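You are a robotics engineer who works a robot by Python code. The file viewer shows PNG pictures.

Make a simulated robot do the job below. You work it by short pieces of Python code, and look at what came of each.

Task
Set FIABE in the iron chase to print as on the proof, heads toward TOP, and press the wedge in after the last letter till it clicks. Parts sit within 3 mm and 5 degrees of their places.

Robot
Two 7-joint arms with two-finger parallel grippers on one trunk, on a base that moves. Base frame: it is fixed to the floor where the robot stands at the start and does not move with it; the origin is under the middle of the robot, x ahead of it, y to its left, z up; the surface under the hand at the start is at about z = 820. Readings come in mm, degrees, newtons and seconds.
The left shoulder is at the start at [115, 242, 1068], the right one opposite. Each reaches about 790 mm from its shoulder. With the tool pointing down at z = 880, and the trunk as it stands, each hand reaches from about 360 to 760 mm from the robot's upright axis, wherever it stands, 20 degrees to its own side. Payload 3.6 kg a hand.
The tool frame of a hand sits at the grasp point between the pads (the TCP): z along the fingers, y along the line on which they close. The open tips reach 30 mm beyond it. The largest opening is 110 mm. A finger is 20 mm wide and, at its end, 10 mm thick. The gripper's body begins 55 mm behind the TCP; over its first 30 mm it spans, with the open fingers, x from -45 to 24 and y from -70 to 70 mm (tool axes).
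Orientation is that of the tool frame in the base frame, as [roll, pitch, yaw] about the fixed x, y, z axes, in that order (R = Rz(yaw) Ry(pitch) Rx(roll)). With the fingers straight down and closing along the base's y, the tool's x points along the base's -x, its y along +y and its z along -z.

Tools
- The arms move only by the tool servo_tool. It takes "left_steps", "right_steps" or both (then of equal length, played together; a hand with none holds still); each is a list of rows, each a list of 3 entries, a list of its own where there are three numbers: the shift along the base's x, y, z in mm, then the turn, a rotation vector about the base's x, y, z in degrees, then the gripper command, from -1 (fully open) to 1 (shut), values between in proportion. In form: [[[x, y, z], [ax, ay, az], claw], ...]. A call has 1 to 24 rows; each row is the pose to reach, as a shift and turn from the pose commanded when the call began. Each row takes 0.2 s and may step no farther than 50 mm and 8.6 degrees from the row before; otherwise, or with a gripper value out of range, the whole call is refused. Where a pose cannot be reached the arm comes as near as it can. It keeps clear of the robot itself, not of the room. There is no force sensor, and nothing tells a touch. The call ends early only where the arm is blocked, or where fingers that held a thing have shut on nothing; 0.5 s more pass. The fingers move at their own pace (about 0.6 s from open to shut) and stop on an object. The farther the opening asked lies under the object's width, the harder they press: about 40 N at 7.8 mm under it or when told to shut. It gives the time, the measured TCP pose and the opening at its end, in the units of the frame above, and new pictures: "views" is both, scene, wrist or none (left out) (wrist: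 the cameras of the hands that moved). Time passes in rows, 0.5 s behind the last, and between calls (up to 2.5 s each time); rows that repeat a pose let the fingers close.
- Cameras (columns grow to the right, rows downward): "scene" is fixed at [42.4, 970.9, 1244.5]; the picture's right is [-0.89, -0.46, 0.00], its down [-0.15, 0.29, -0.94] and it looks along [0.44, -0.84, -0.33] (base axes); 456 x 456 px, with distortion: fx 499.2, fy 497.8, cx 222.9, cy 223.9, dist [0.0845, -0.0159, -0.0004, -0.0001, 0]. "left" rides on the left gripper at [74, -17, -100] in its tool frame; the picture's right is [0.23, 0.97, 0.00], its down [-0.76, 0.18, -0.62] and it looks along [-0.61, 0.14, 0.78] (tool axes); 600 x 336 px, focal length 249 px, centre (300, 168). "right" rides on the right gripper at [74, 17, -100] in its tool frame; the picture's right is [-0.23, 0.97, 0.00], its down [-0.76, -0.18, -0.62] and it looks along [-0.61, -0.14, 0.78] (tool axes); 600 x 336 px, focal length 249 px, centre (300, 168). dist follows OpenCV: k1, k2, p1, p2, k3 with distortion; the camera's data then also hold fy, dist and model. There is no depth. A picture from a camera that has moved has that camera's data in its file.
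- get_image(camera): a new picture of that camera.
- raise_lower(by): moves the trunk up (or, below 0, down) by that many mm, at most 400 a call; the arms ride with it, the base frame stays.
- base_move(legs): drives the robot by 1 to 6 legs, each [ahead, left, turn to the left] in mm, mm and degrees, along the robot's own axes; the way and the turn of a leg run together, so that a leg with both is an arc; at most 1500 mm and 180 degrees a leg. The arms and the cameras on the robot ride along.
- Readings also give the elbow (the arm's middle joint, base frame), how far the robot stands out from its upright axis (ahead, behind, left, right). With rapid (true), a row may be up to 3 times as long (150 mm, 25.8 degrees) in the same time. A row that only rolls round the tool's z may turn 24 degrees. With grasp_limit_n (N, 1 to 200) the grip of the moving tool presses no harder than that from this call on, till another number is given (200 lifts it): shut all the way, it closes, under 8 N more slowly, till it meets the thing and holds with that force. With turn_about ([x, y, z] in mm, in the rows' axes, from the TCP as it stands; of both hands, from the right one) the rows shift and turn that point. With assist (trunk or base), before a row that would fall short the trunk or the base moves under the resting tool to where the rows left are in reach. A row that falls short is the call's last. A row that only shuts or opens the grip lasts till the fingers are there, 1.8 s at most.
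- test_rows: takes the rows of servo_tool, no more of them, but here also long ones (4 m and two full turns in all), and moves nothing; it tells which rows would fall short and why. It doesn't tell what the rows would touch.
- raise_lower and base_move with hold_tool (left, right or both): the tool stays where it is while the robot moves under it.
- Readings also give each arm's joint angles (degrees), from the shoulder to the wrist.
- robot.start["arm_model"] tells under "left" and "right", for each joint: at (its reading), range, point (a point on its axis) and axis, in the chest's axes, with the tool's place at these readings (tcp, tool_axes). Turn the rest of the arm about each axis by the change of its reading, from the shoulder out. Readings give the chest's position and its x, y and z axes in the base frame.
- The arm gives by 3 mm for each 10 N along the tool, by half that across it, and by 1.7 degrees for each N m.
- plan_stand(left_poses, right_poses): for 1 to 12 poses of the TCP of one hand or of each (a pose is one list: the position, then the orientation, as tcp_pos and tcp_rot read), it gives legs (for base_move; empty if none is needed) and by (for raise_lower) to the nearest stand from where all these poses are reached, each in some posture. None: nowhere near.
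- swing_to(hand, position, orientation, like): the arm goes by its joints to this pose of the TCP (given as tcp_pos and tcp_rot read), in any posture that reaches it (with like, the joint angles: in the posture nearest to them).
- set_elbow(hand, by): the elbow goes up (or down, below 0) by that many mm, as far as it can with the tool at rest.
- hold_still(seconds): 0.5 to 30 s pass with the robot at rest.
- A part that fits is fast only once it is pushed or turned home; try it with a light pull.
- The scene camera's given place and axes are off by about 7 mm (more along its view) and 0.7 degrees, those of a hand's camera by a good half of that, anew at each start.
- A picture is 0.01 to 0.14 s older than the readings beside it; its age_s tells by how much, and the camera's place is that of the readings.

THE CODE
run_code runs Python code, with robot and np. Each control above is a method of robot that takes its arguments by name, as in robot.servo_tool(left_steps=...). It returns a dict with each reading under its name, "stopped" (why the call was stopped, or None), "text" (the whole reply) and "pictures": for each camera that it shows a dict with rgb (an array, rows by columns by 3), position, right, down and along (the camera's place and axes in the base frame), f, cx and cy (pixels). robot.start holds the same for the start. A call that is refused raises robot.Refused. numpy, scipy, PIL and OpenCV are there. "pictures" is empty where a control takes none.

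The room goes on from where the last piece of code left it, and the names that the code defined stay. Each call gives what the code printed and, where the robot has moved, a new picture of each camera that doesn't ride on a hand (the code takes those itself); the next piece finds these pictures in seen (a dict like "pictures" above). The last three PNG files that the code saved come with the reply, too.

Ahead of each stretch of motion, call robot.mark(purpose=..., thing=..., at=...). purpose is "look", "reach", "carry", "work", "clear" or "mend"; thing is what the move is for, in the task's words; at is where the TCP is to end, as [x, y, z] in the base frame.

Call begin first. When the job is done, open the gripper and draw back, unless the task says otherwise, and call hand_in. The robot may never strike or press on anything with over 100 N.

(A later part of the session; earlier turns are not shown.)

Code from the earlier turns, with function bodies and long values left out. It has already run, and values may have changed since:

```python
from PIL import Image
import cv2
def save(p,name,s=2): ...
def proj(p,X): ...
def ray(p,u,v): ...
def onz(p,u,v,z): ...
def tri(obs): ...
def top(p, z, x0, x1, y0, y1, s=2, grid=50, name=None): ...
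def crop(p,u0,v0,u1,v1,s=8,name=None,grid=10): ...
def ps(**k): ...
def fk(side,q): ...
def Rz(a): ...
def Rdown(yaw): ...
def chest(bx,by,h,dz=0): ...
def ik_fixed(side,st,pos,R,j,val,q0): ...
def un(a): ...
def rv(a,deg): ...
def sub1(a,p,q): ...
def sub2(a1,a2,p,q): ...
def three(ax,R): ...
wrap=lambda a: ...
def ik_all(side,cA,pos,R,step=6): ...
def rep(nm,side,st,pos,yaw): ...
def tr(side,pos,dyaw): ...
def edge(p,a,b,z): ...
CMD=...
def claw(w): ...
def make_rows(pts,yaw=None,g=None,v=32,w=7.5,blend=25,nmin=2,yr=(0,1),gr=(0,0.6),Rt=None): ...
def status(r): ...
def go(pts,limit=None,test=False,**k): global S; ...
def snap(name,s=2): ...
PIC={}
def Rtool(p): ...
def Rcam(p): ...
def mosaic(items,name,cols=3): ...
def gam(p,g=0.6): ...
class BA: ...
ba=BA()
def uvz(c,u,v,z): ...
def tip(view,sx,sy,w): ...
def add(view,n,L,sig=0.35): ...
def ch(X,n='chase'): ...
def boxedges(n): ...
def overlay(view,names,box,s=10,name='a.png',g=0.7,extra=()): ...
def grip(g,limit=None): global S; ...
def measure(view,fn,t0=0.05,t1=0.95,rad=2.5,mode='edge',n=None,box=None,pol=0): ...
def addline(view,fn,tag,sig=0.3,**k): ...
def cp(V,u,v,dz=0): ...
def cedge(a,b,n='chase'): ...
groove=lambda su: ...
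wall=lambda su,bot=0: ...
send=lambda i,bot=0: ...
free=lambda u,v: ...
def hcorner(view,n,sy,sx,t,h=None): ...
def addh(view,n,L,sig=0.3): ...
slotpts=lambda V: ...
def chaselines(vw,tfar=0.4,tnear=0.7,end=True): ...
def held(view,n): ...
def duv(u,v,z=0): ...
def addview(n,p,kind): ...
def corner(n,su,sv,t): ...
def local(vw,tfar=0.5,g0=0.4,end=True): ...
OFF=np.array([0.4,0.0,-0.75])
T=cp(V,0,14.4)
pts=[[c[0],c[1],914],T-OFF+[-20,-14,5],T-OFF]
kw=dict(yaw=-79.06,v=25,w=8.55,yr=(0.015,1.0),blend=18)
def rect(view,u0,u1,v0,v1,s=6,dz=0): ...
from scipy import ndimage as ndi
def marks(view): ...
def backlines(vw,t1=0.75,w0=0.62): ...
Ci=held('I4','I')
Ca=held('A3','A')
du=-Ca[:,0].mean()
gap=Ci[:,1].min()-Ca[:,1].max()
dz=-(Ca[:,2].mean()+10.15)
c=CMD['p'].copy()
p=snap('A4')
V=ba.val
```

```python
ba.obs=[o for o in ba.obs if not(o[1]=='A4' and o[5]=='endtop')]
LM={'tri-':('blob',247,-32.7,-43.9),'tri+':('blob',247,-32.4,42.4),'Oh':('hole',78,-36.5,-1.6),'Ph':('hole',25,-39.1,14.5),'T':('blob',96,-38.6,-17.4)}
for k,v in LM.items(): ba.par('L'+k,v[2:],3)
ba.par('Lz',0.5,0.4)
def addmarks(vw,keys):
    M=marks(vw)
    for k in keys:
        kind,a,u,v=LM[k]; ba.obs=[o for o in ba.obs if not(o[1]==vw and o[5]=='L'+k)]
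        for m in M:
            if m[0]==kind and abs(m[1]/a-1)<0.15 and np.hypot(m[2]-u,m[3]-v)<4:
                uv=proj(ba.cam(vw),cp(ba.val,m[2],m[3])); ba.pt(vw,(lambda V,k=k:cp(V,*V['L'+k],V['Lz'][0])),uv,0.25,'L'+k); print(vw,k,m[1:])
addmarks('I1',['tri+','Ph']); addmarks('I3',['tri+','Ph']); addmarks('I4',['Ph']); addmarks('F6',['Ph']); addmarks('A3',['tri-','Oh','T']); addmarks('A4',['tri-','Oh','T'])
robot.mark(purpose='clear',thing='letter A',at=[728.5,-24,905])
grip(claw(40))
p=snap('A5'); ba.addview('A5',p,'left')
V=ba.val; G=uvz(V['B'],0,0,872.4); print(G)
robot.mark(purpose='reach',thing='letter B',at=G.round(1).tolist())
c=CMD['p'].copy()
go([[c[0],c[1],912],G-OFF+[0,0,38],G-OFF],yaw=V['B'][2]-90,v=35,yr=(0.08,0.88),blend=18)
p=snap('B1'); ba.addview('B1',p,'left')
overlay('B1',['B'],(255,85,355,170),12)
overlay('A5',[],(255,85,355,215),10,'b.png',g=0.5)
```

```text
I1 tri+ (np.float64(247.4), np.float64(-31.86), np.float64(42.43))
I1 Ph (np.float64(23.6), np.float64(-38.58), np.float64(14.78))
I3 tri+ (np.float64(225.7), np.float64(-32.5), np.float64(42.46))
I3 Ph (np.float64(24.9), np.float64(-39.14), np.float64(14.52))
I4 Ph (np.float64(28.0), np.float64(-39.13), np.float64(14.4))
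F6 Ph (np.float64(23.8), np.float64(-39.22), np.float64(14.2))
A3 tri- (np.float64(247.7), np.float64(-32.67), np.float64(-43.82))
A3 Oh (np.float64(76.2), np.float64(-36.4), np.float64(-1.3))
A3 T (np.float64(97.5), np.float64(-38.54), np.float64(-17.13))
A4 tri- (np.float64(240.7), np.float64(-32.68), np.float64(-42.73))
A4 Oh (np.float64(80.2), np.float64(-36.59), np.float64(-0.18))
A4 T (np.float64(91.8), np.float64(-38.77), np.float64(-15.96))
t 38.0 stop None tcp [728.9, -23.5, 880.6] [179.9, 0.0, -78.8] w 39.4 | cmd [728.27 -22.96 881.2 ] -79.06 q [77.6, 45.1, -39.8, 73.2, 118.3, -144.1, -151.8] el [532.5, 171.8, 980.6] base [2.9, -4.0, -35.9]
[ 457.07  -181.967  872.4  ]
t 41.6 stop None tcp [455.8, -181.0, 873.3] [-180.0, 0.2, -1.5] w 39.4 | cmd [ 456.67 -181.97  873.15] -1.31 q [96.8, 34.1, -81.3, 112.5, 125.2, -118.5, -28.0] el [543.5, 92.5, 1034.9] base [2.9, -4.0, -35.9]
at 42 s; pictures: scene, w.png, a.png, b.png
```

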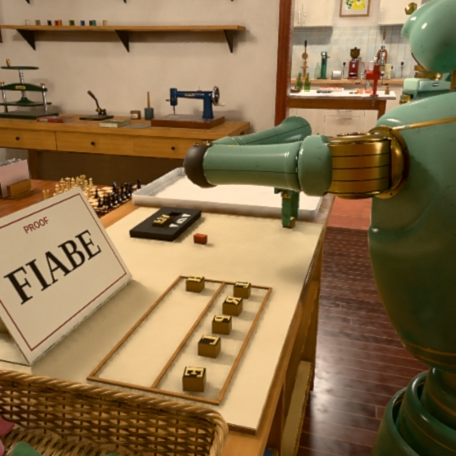

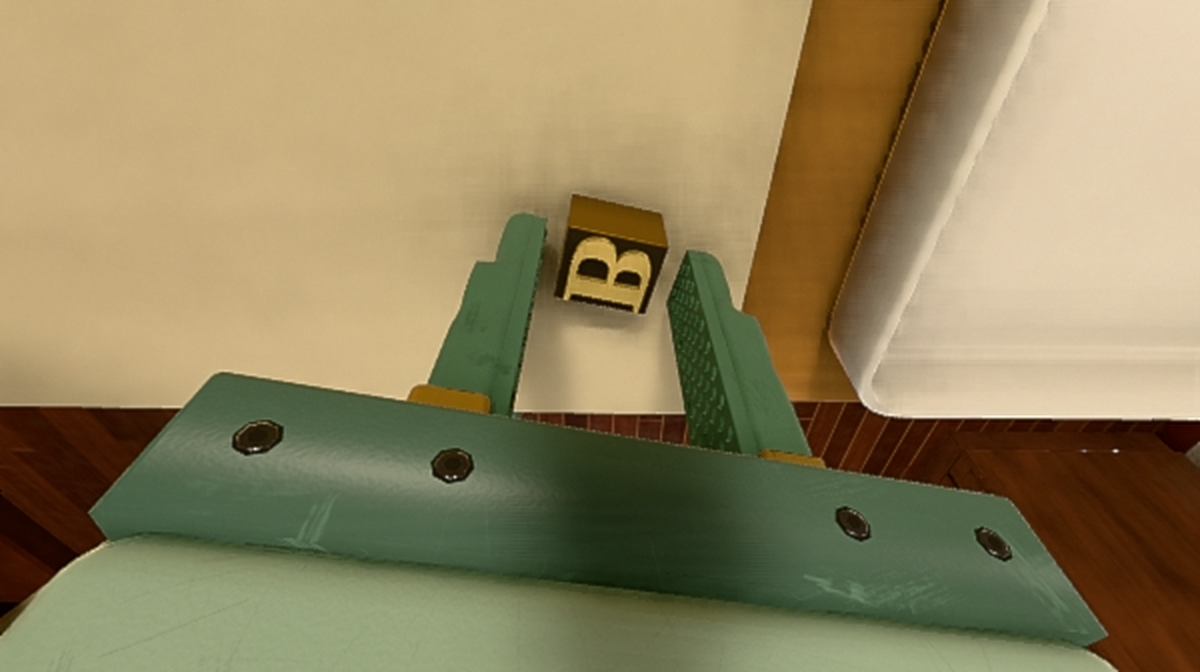

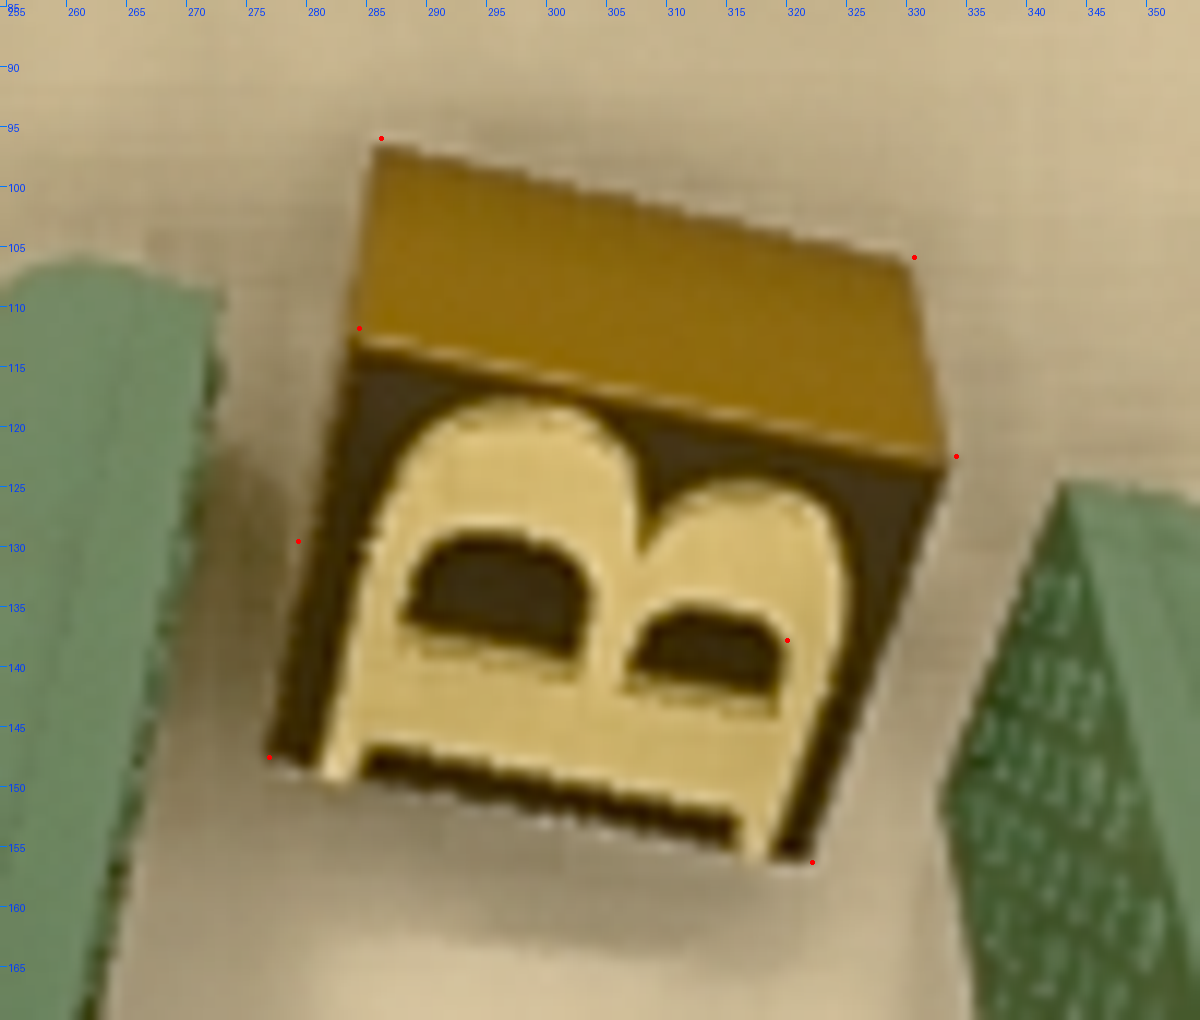

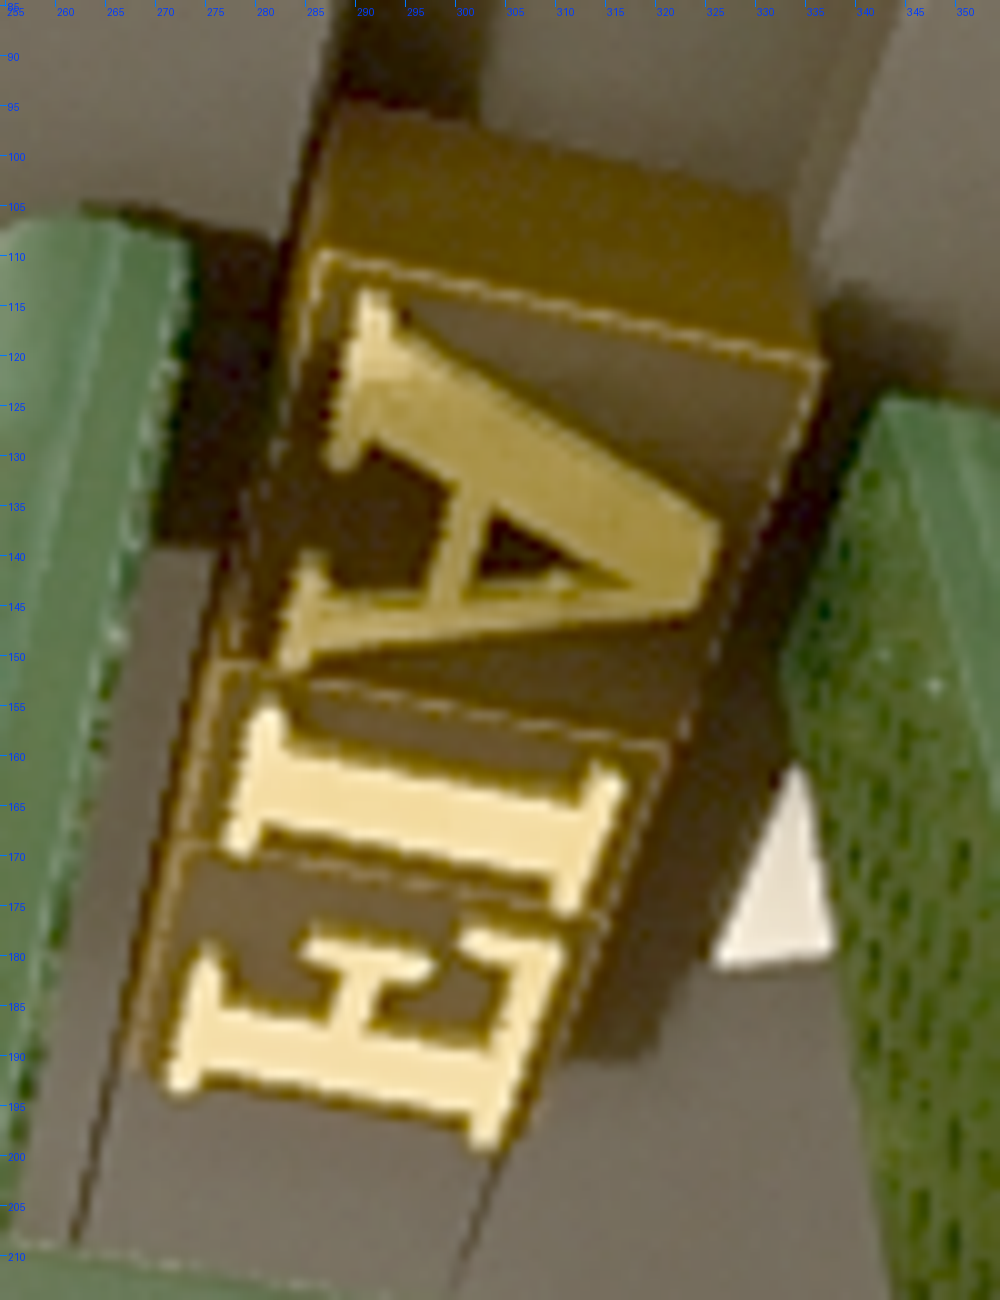

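```python
add('B1','B',[(1,-1,0,285.7,96.2),(-1,-1,0,330.2,106.3),(1,-1,1,283.5,112.5),(-1,-1,1,333.6,123.2),(-1,1,1,322.0,156.5),(1,1,1,276.6,147.7)],0.3)
ba.par('Ap',[0,14.7,0],[0.6,1.5,1.5])
backlines('A5'); addmarks('A5',['tri-','Oh','T','Ph'])
add('A5','Ap',[(1,-1,1,286.3,109.6),(-1,-1,1,337.0,120.7)]); add('A5','Ip',[(1,-1,1,276.0,150.3),(-1,-1,1,321.2,159.2)]); add('A5','Fp',[(1,-1,1,272.0,168.7),(-1,-1,1,314.6,176.3)])
ba.solve(); ba.show('c_left','z','chase','slot','B','Ap','Ip','Fp','Lz','v_A4','v_A5','v_B1')
grip(1.0)
p=snap('B2'); ba.addview('B2',p,'left')
V=ba.val; t,R=ba.tool('B1'); hx=(R.T@(np.r_[V['B'][:2],t[2]]-t))[0]; print(hx)
OFF=np.array([0.3,-0.3,-0.6])
T=cp(V,0.25,V['Ap'][1]-V['A'][3]/2-1.2-V['B'][3]/2+hx); T[2]=907.5; print(T)
robot.mark(purpose='carry',thing='letter B',at=[round(T[0],1),round(T[1],1),881])
c=CMD['p'].copy()
go([[c[0],c[1],914],T-OFF+[-20,-12,5],T-OFF],yaw=-79.15,v=35,yr=(0.05,0.95),blend=18)
p=snap('B3'); ba.addview('B3',p,'left')
overlay('B3',['Fp','Ip','Ap'],(255,85,355,215),10,g=0.5)
crop(gam(PIC['B2']),265,90,350,170,14,'b.png',grid=5)
```

```text
A5 far [0.9 0.8 1.  0.8 1. ]
A5 near [0.6 0.5 0.6 0.6 0.6 0.6 0.8]
A5 w+ [0.3 0.4 0.4 0.4 0.3]
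A5 tri- (np.float64(239.7), np.float64(-32.94), np.float64(-44.52))
A5 Oh (np.float64(80.2), np.float64(-36.76), np.float64(-2.05))
A5 T (np.float64(91.2), np.float64(-39.01), np.float64(-17.78))
rms 0.5070217824907121
  big start tip [-0.23 -1.23]
c_left [-0.71 -2.28  0.79 -0.02 -0.17 -0.25] +- [0.22 0.16 0.36 0.06 0.05 0.05]
z [830.03] +- [0.36]
chase [731.3  -38.57  10.91 109.99 208.52  18.46] +- [0.19 0.41 0.06 0.18 0.79 0.12]
slot [ 14.9   63.92 -64.    10.08  15.32] +- [0.03 0.4  0.57 0.33 0.06]
B [ 457.03 -181.86   88.79   23.28] +- [0.32 0.32 0.21 0.14]
Ap [-0.08 13.91  0.19] +- [0.19 0.47 0.54]
Ip [ 0.68 34.41  0.12] +- [0.19 0.5  0.67]
Fp [ 0.67 52.31  0.57] +- [0.22 0.52 0.72]
Lz [0.56] +- [0.16]
v_A4 [ 0.62  0.17 -0.36  0.03 -0.03 -0.01] +- [0.22 0.26 0.21 0.09 0.09 0.07]
v_A5 [ 0.06  0.49  0.2   0.04 -0.04 -0.02] +- [0.22 0.26 0.21 0.08 0.09 0.07]
v_B1 [ 0.12 -0.18 -0.12  0.    0.02 -0.01] +- [0.35 0.32 0.37 0.09 0.09 0.09]
t 42.7 stop None tcp [457.2, -181.8, 871.9] [179.7, 0.2, -1.1] w 27.7 | cmd [ 456.67 -181.97  873.15] -1.31 q [96.7, 34.4, -81.1, 112.7, 124.8, -118.2, -27.8] el [542.0, 93.9, 1032.9] base [2.9, -4.0, -35.9]
1.2584419411819558
[733.542 -48.879 907.5  ]
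t 46.0 stop None tcp [734.2, -48.1, 905.7] [179.8, 0.0, -79.2] w 27.6 | cmd [733.24 -48.58 908.1 ] -79.15 q [85.1, 41.9, -45.1, 67.8, 120.8, -145.2, -150.7] el [540.3, 145.7, 1001.9] base [2.9, -4.0, -35.9]
at 46 s; pictures: scene, w.png, a.png, b.png
```

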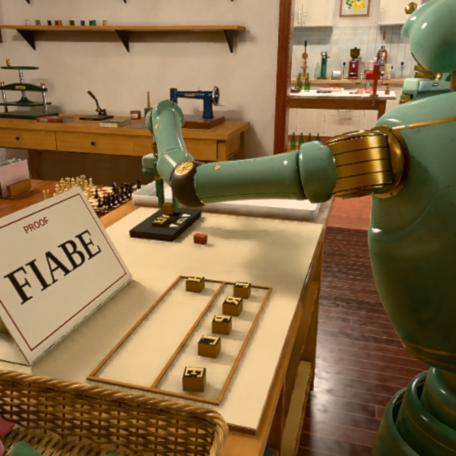

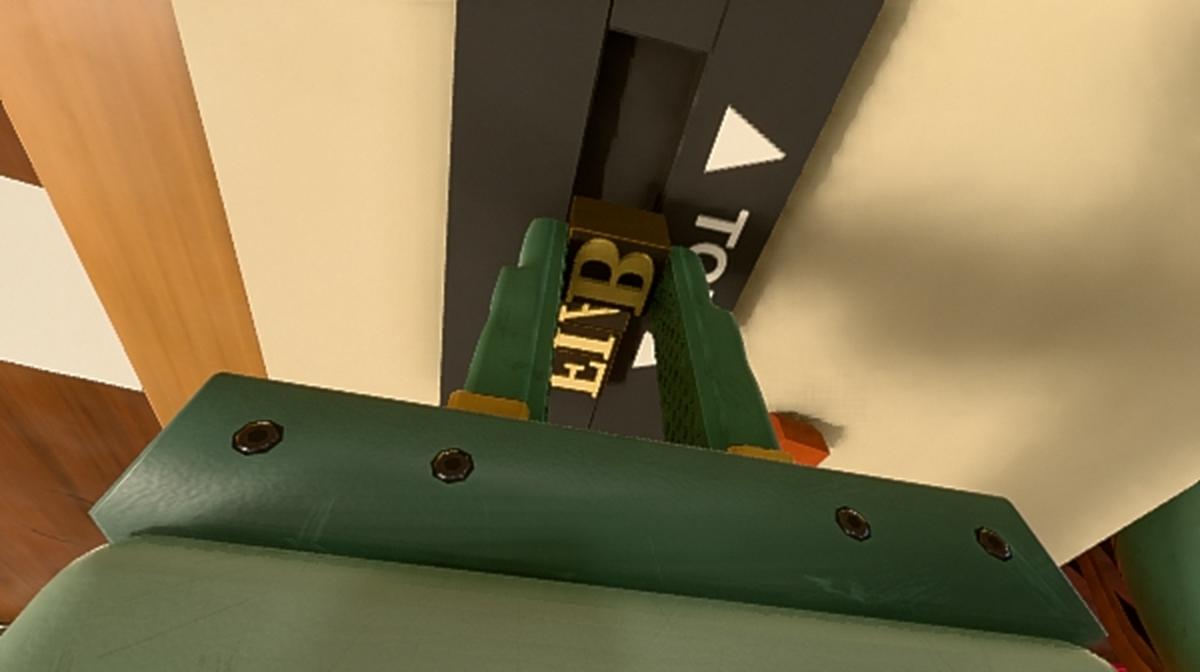

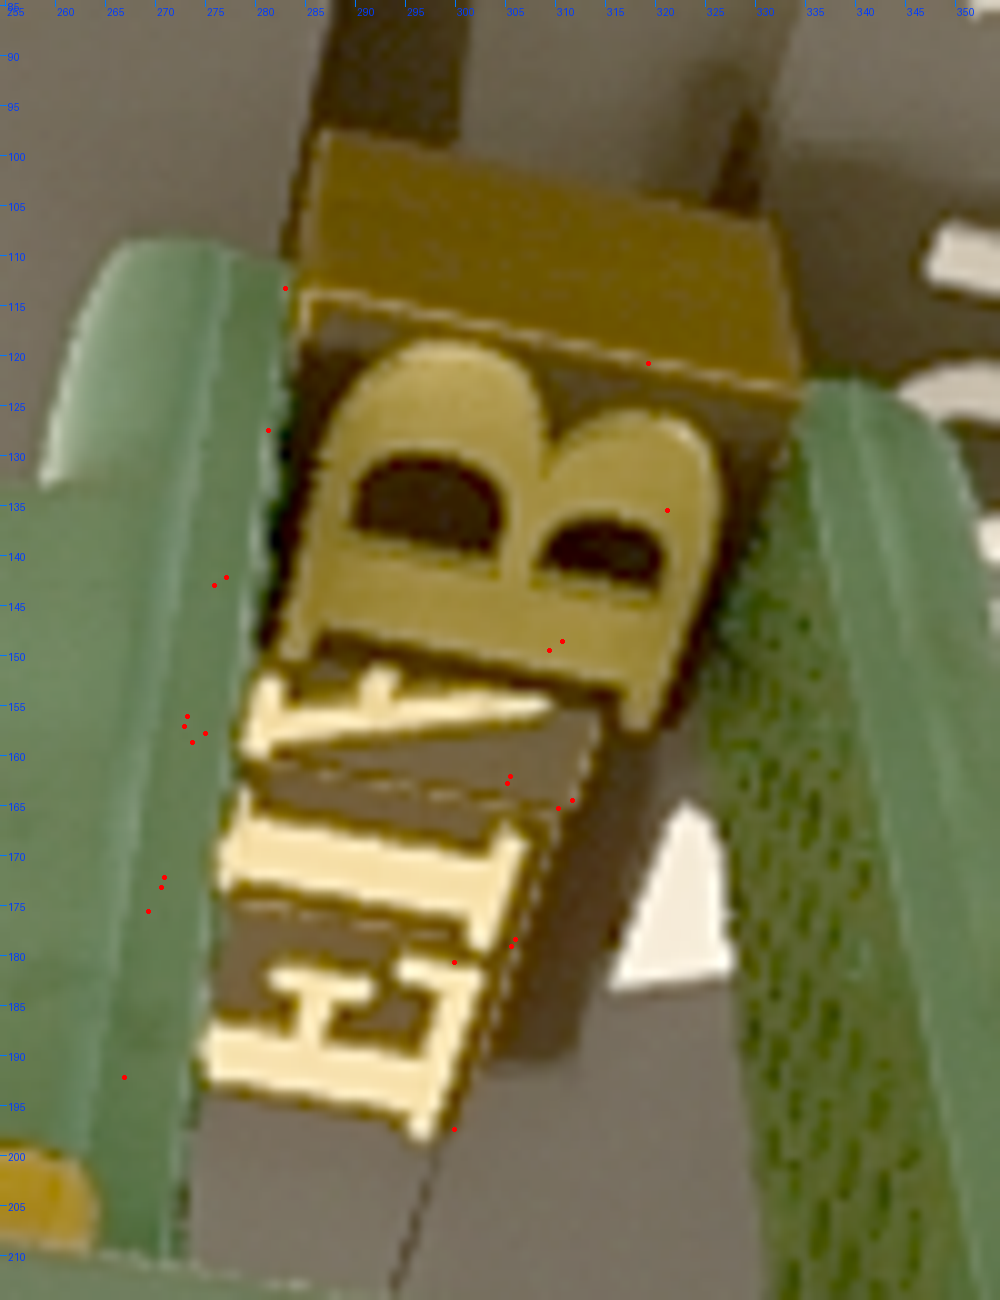

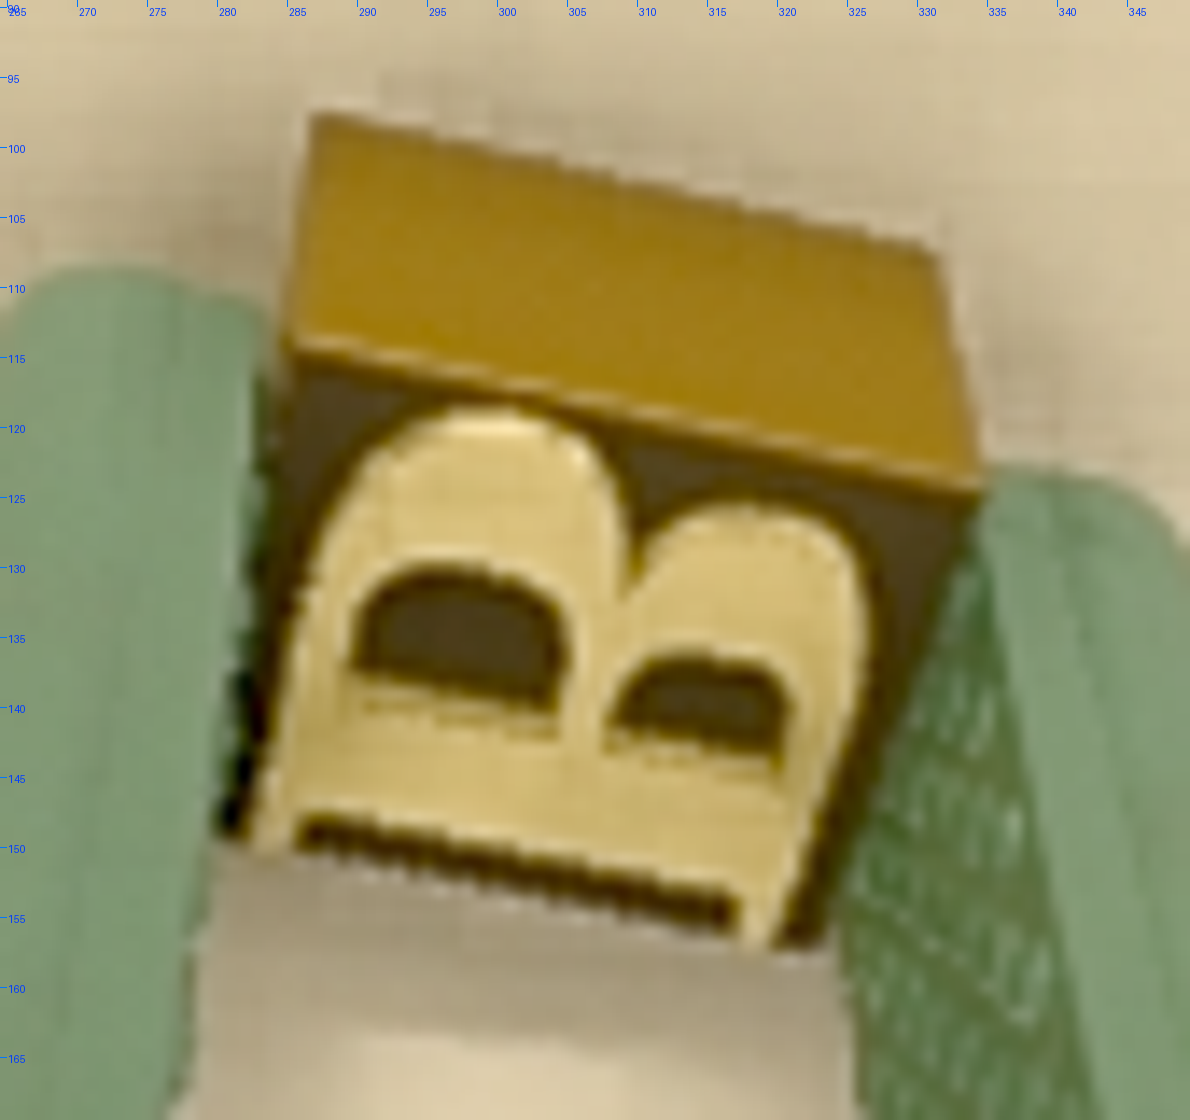

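```python
addh('B3','B',[(-1,1,1,284.8,113.7),(1,1,1,334.8,124.1),(1,-1,1,323.2,157.5),(-1,1,0,286.6,97.1),(1,1,0,331.3,107.2)])
ba.pri['hB'][2]=PIC['B2']['tm'][2]-ba.val['z'][0]; ba.sig['hB'][2]=0.5
groove2=lambda su:(lambda V:(cp(V,su*V['slot'][0],V['slot'][2]),cp(V,su*V['slot'][0],-V['chase'][4]/2)))
def backlines(vw,t0=0.15,t1=0.85,w0=0.75,n0=0.5):
    addline(vw,cedge((1,1,1),(1,-1,1)),'far',t0=t0,t1=t1,rad=3)
    addline(vw,cedge((-1,1,1),(-1,-1,1)),'near',t0=n0,t1=t1,rad=3)
    addline(vw,wall(1),'w+',t0=w0,t1=0.97,sig=0.5,rad=3)
backlines('B3'); addmarks('B3',['tri-','T']); addline('B3',send(2),'s-',t0=0.1,t1=0.9,pol=1,sig=0.5)
add('B3','Ip',[(-1,-1,1,310.3,165.8)],0.5)
ba.solve(); ba.show('c_left','z','chase','slot','hB','Ap','Ip','Fp','v_B3'); Cb=held('B3','B'); held('A4','A'); held('I4','I'); print(ba.tool('B3')[0])
overlay('B3',[],(285,0,385,60),13,'a.png',g=0.5,extra=slotpts(ba.val))
```

```text
B3 far [0.7 0.7 0.7 0.7 0.7 0.8 0.8 0.8]
B3 near [0.3 0.2 0.2 0.3 0.4 0.1 0.2 0.1 0.2 0.2 0.2]
B3 w+ [0.4 0.4 0.4 0.5 0.4]
B3 tri- (np.float64(246.0), np.float64(-32.84), np.float64(-43.2))
B3 s- [2.1 2.1 2.2 2.2 0.3 0.3]
rms 0.5273190283403313
  big start tip [-0.22 -1.22]
c_left [-0.76 -2.19  0.94 -0.03 -0.2  -0.24] +- [0.22 0.16 0.34 0.06 0.05 0.05]
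z [829.91] +- [0.33]
chase [731.28 -38.62  10.9  109.94 208.34  18.44] +- [0.18 0.41 0.06 0.17 0.79 0.12]
slot [ 14.89  63.82 -64.9   10.13  15.32] +- [0.03 0.39 0.46 0.33 0.06]
hB [ 1.28 -0.04 42.53  0.04  0.4  -0.22] +- [0.26 0.12 0.4  0.18 0.4  0.22]
Ap [-0.08 14.18  0.18] +- [0.19 0.46 0.54]
Ip [ 0.71 34.69  0.06] +- [0.18 0.48 0.64]
Fp [ 0.68 52.58  0.57] +- [0.22 0.51 0.72]
v_B3 [ 0.34 -0.27  0.28 -0.01 -0.03 -0.02] +- [0.22 0.26 0.21 0.08 0.09 0.07]
[[ 14.91 -22.73  16.16]
 [-12.73 -22.78  16.25]
 [ 14.87   0.5   15.98]
 [-12.77   0.46  16.07]]
[[ 13.85   2.19  -9.32]
 [-13.79   2.09  -9.33]
 [ 13.75  27.93  -9.49]
 [-13.89  27.82  -9.49]]
[[-13.94  41.32  -9.77]
 [ 13.7   41.33  -9.66]
 [-13.93  28.1   -9.97]
 [ 13.71  28.12  -9.85]]
[734.319 -48.032 907.   ]
at 46 s; pictures: a.png
```

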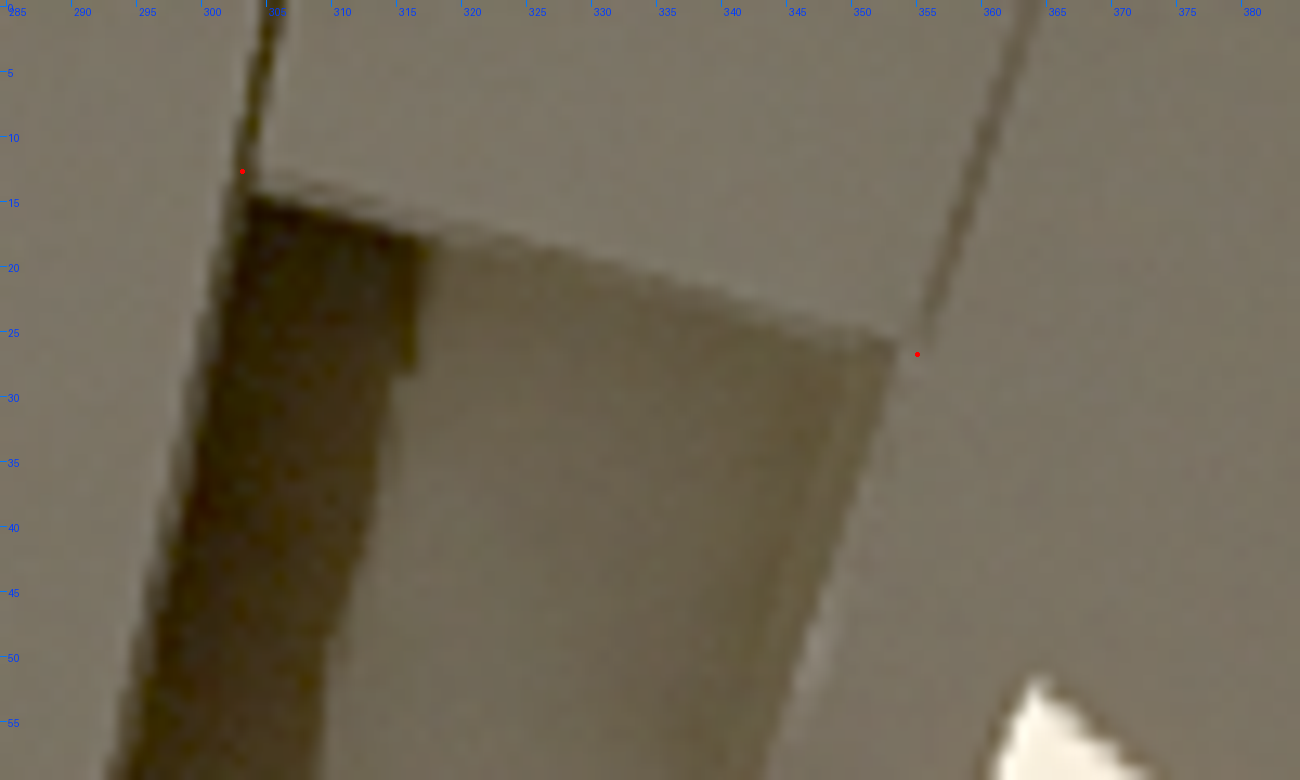

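```python
du=-Cb[:,0].mean()+0.1; gap=ba.val['Ap'][1]-ba.val['A'][3]/2-Cb[:,1].max(); dz=-(Cb[:,2].mean()+10.1); print(du,gap,dz)
c=CMD['p'].copy()
go([c+duv(du,gap-1.5,-2),c+duv(du,gap-1.5,dz+0.5),c+duv(du,gap+0.7,dz)],v=4.5,blend=1.0)
p=snap('B4'); ba.addview('B4',p,'left')
for k in range(2):
    backlines('B4',t0=0.25); addmarks('B4',['tri-']); ba.solve(free=['v_B4'])
held('B4','B'); V=ba.val
overlay('B4',['Fp','Ip','Ap'],(255,85,355,215),10,g=0.5,extra=slotpts(V)+[hcorner('B4','B',sy,sx,1)(V) for sx in (1,-1) for sy in (1,-1)])
```

```text
-0.973731240743975 0.8046893205448595 -26.216296651631218
t 48.0 stop None tcp [733.2, -47.4, 882.9] [179.7, 0.0, -79.1] w 27.6 | cmd [732.   -47.29 881.88] -79.15 q [80.9, 41.6, -42.8, 68.7, 115.8, -141.5, -154.0] el [536.2, 148.1, 986.2] base [2.9, -4.0, -35.9]
B4 far [ 0.2 -0.  -0.   0.3  0.2 -0.  -0.1]
B4 near [1.4 1.3 1.5 1.5 1.4 1.5 1.5 1.5 1.6 1.5 1.6]
B4 w+ [0.5 0.5 0.5 0.4 0.5 0.4]
B4 tri- (np.float64(245.2), np.float64(-33.33), np.float64(-43.0))
rms 0.521960805123883
  big start tip [-0.22 -1.22]
B4 far [ 0.1 -0.  -0.1  0.2  0.2 -0.  -0.1]
B4 near [ 0.1 -0.1  0.1  0.1 -0.  -0.  -0.  -0.   0.1 -0.1 -0. ]
B4 w+ [-0.1 -0.1 -0.1 -0.2 -0.2 -0.2]
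B4 tri- (np.float64(241.4), np.float64(-32.69), np.float64(-43.44))
rms 0.5220713850694275
  big start tip [-0.22 -1.22]
[[ 13.66 -21.63  -9.6 ]
 [-13.98 -21.75  -9.5 ]
 [ 13.56   1.6   -9.76]
 [-14.08   1.49  -9.66]]
at 48 s; pictures: scene, w.png, a.png
```

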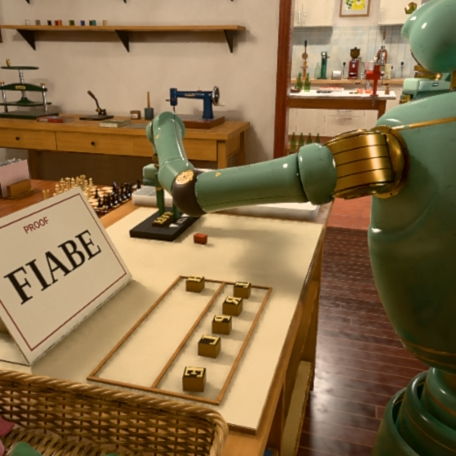

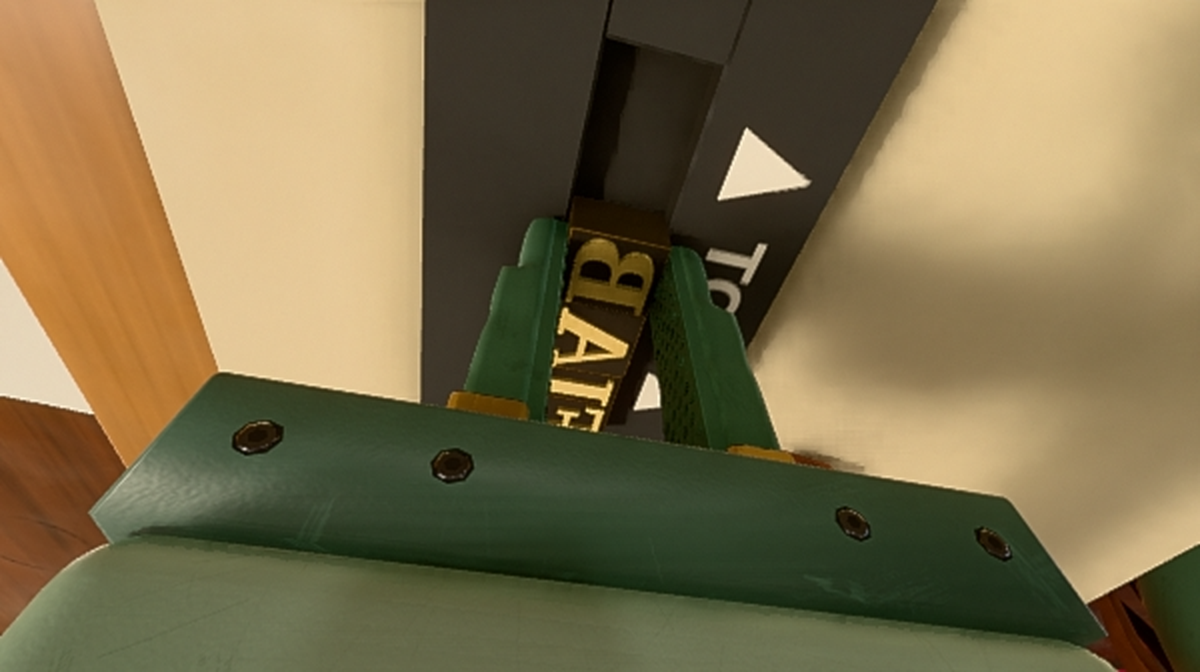

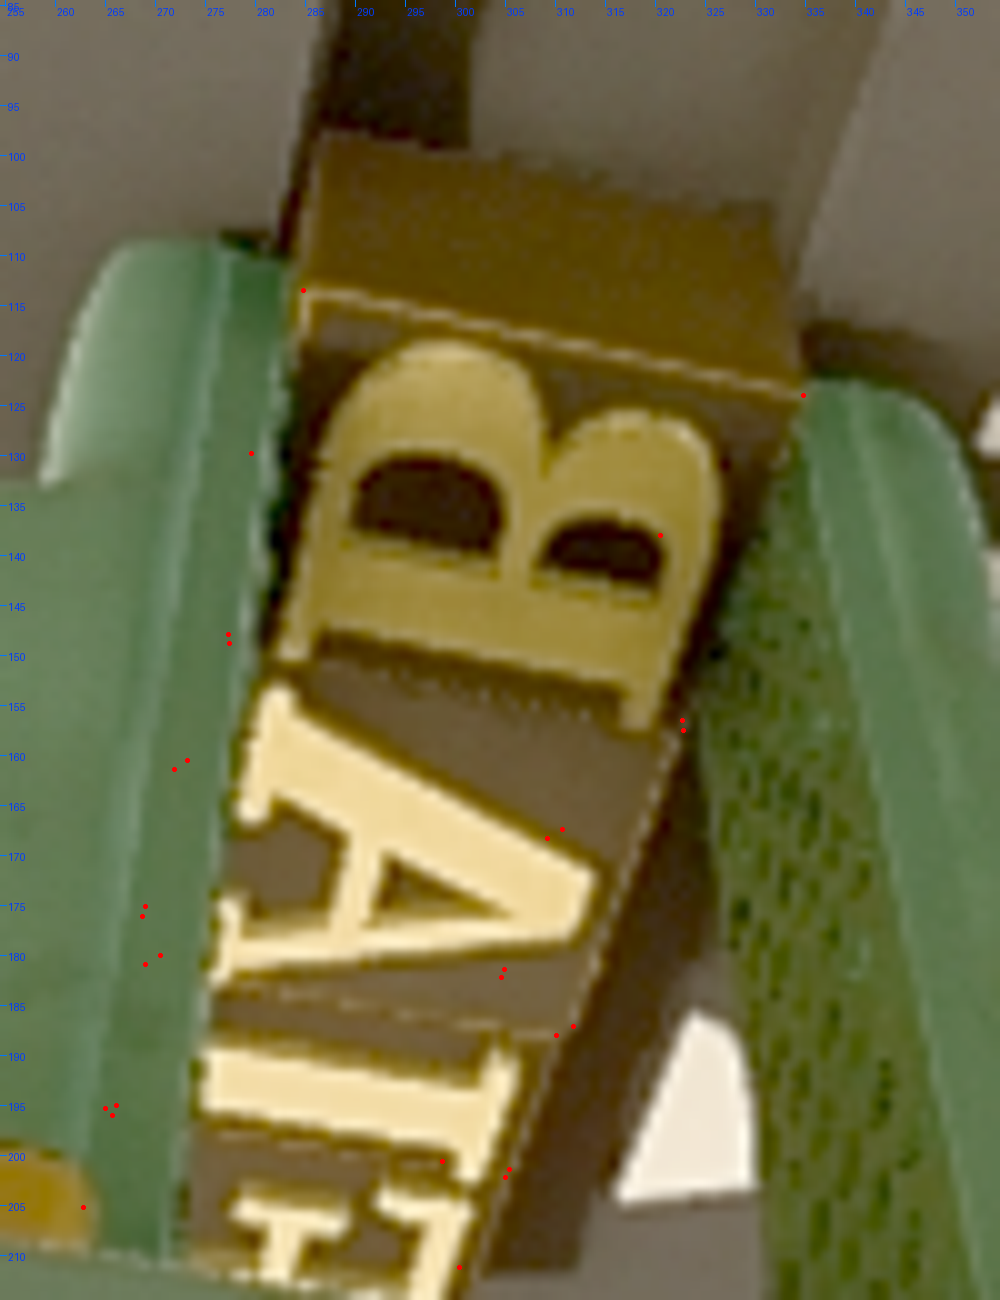

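```python
sc=ba.cam('scene'); st=ba.cam('start')
def plane(p,a,b):
    n=un(np.cross(ray(p,*a),ray(p,*b))); return n,n@p['position']
n1,d1=plane(st,(521,232),(599,140))
for uv in [(5,375),(100,389),(200,404)]:
    d=ray(sc,*uv); t=(d1-n1@sc['position'])/(n1@d); print('rim',sc['position']+t*d)
ba.par('E',[335,495,23,22],[30,30,20,8])
add('scene','E',[(1,1,0,182.5,390.3),(-1,1,0,203.3,391.4),(1,1,1,181.6,376.6),(-1,1,1,203.2,377.9),(-1,-1,1,205.5,367.2),(1,-1,1,184.8,365.8)],0.5)
ba.solve(free=['E']); ba.show('E')
for uv in [(346,172),(510,180)]: print('proof foot',onz(st,*uv,830))
overlay('start',['E'],(490,0,600,260),5,'a.png')
overlay('scene',['E'],(150,350,240,430),10,'b.png')
```

```text
rim [535.251 614.717 862.915]
rim [412.321 582.906 862.306]
rim [292.174 551.106 862.205]
rms 0.5196348046338236
  big start tip [-0.22 -1.22]
E [338.34 488.22  22.3   22.9 ] +- [0.34 0.43 1.12 0.92]
proof foot [615.264 263.896 830.   ]
proof foot [562.858 564.597 830.   ]
at 48 s; pictures: a.png, b.png
```

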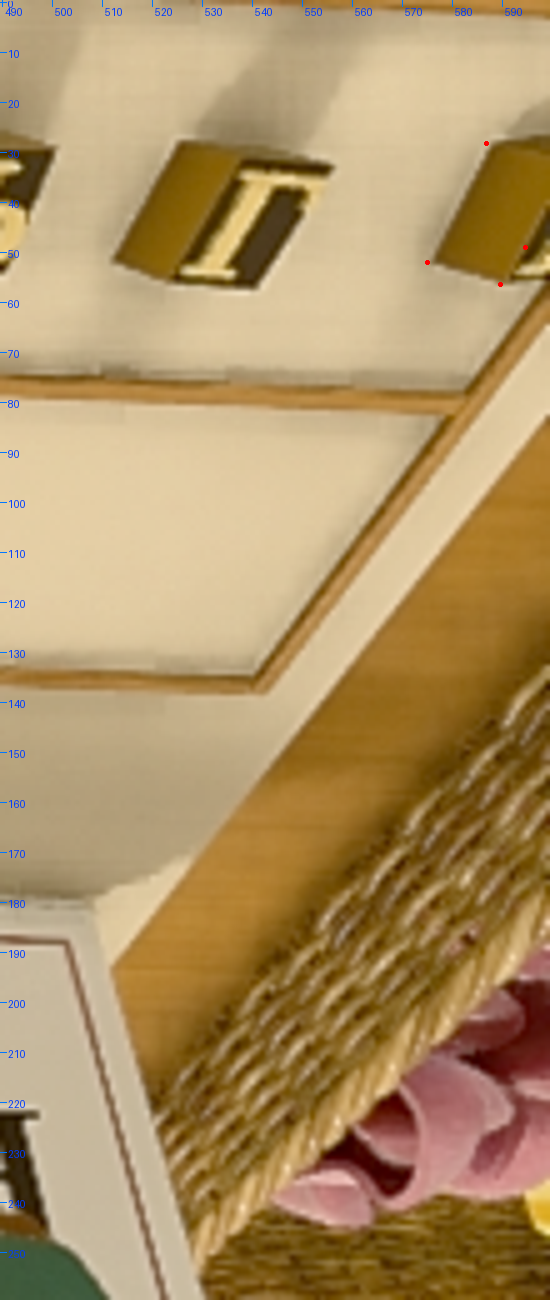

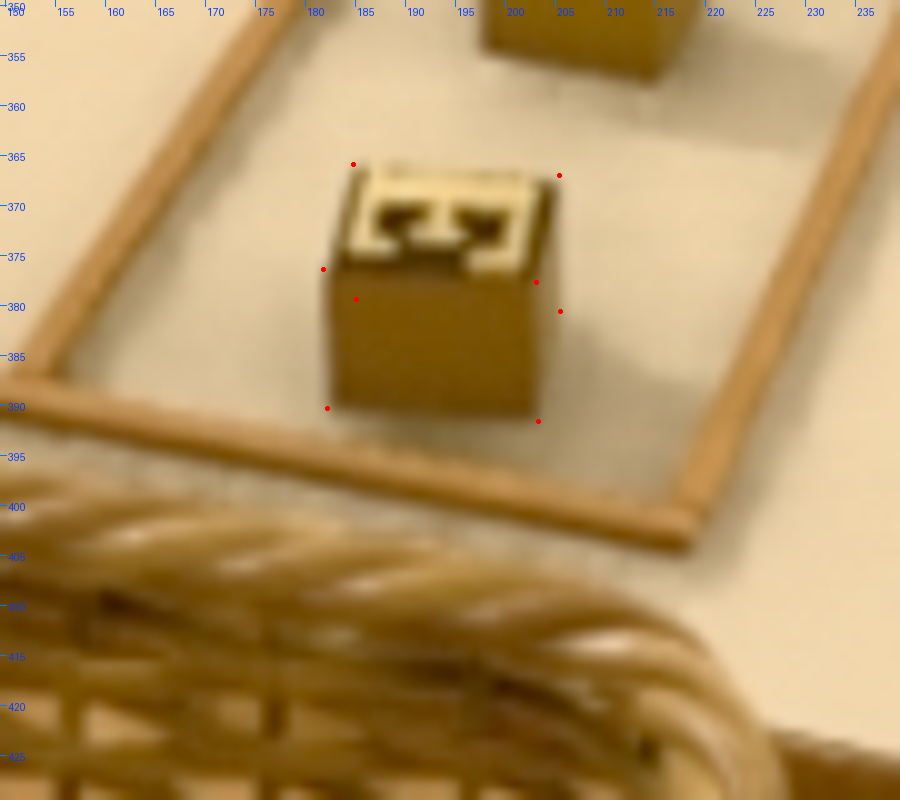

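```python
n1,d1=plane(st,(529,250),(599,183))
for uv in [(5,375),(200,404)]:
    d=ray(sc,*uv); t=(d1-n1@sc['position'])/(n1@d); print('rim',sc['position']+t*d)
add('start','E',[(-1,-1,0,587.5,28.2),(1,-1,0,576.3,52),(1,-1,1,591.2,56.2)],0.5); ba.solve(free=['E']); ba.show('E')
robot.mark(purpose='clear',thing='letter B',at=[733,-47.5,905])
grip(claw(40))
p=snap('B5'); ba.addview('B5',p,'left')
V=ba.val; G=uvz(V['E'],0,0,872.4)
robot.mark(purpose='reach',thing='letter E',at=G.round(1).tolist())
c=CMD['p'].copy()
go([[c[0],c[1],918],[575,8,925]],yaw=58.5,v=30,w=8.5,yr=(0.085,1.0),blend=18)
p=snap('E0'); ba.addview('E0',p,'left')
overlay('B5',['Fp','Ip','Ap'],(255,85,355,215),10,g=0.5)
```

```text
rim [507.425 634.719 884.65 ]
rim [275.137 579.766 888.637]
rms 0.5222330375488337
  big start tip [-0.22 -1.22]
E [338.09 488.74  22.94  21.83] +- [0.22 0.29 0.81 0.61]
t 48.6 stop None tcp [731.5, -47.6, 881.3] [179.7, 0.0, -79.1] w 40.5 | cmd [732.   -47.29 881.88] -79.15 q [80.8, 41.8, -42.9, 69.0, 116.0, -141.5, -153.7] el [534.7, 147.7, 988.4] base [2.9, -4.0, -35.9]
t 53.1 stop None tcp [574.3, 8.2, 924.9] [179.7, 0.0, 58.7] w 40.5 | cmd [575.   8. 925.] 58.5 q [102.7, 71.2, -78.3, 117.2, 135.3, -122.1, 2.6] el [504.7, 285.0, 1071.7] base [2.9, -4.0, -35.9]
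at 53 s; pictures: scene, w.png, a.png
```

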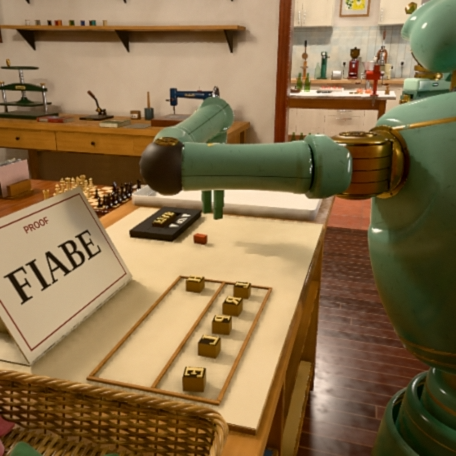

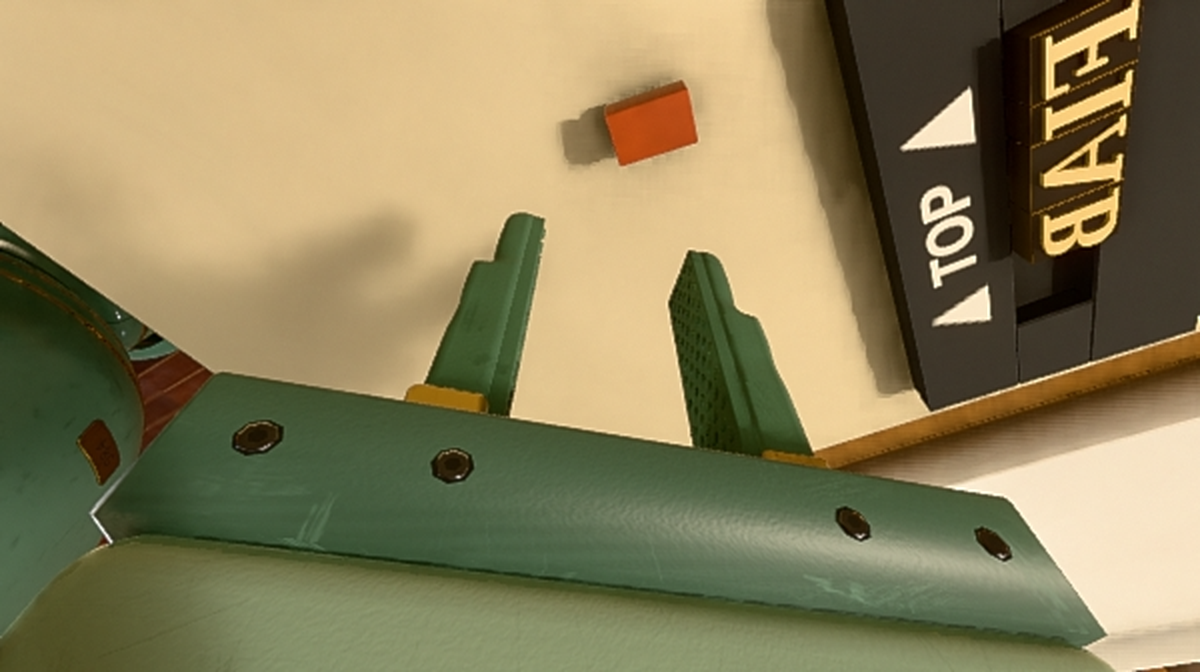

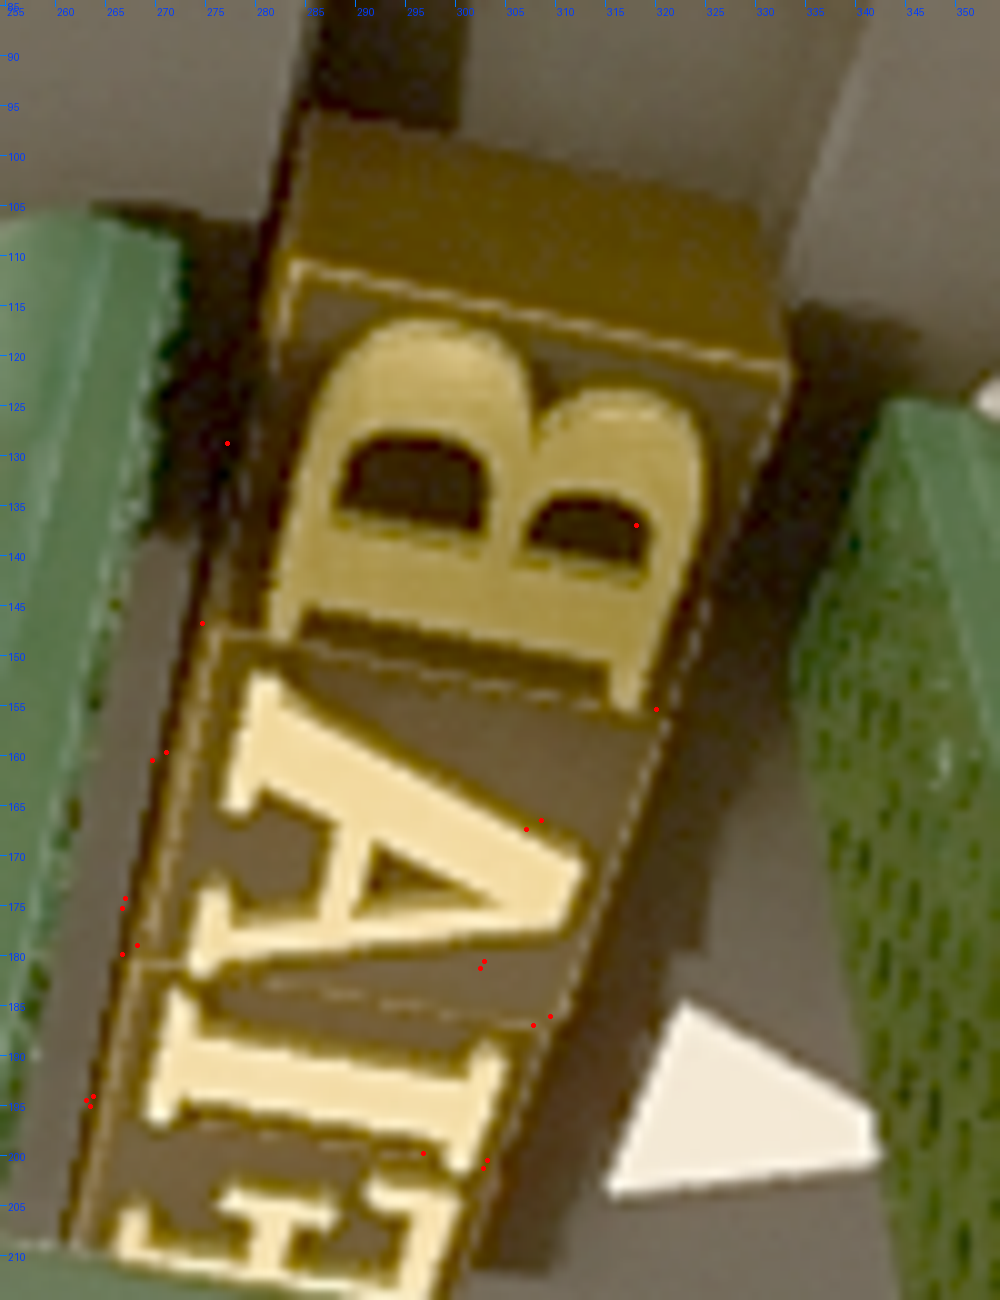

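```python
S=robot.base_move(legs=[[0,0,54]]); print(S['text'])
p=snap('E1'); ba.addview('E1',p,'left')
uv=proj(ba.cam('E1'),np.r_[ba.val['E'][:2],845]).astype(int)
overlay('E1',['E'],(uv[0]-40,max(0,uv[1]-40),uv[0]+40,uv[1]+40),14)
overlay('E0',[],(290,30,360,92),16,'b.png',g=0.9)
```

```text
clock: 56.0
left_tcp_pos: [330.8, 471.8, 924.7]
left_tcp_rot: [179.8, -0.1, 112.4]
left_gripper_width: 40.5
left_joint angles: [102.6, 71.2, -78.2, 117.1, 135.3, -122.0, 2.4]
left_elbow: [63.8, 574.2, 1067.8]
right_tcp_pos: [457.2, -78.6, 1084.0]
right_tcp_rot: [-180.0, -0.1, -161.7]
right_gripper_width: 109.6
right_joint angles: [135.4, 51.8, -84.3, 118.3, -108.7, 134.4, -158.0]
right_elbow: [431.5, -347.2, 1179.7]
trunk travel left (down, up): [-189.0, 574.0]
robot x, y, heading: [-0.7, -0.5, 18.5]
stands out: [519.0, 296.0, 596.0, 533.0]
chest position: [90.2, 29.7, 1075.4]
chest axes: [[0.9157, 0.3021, -0.265], [-0.3132, 0.9497, 0.0002], [0.2517, 0.0828, 0.9643]]
at 56 s; pictures: scene, w.png, a.png, b.png
```

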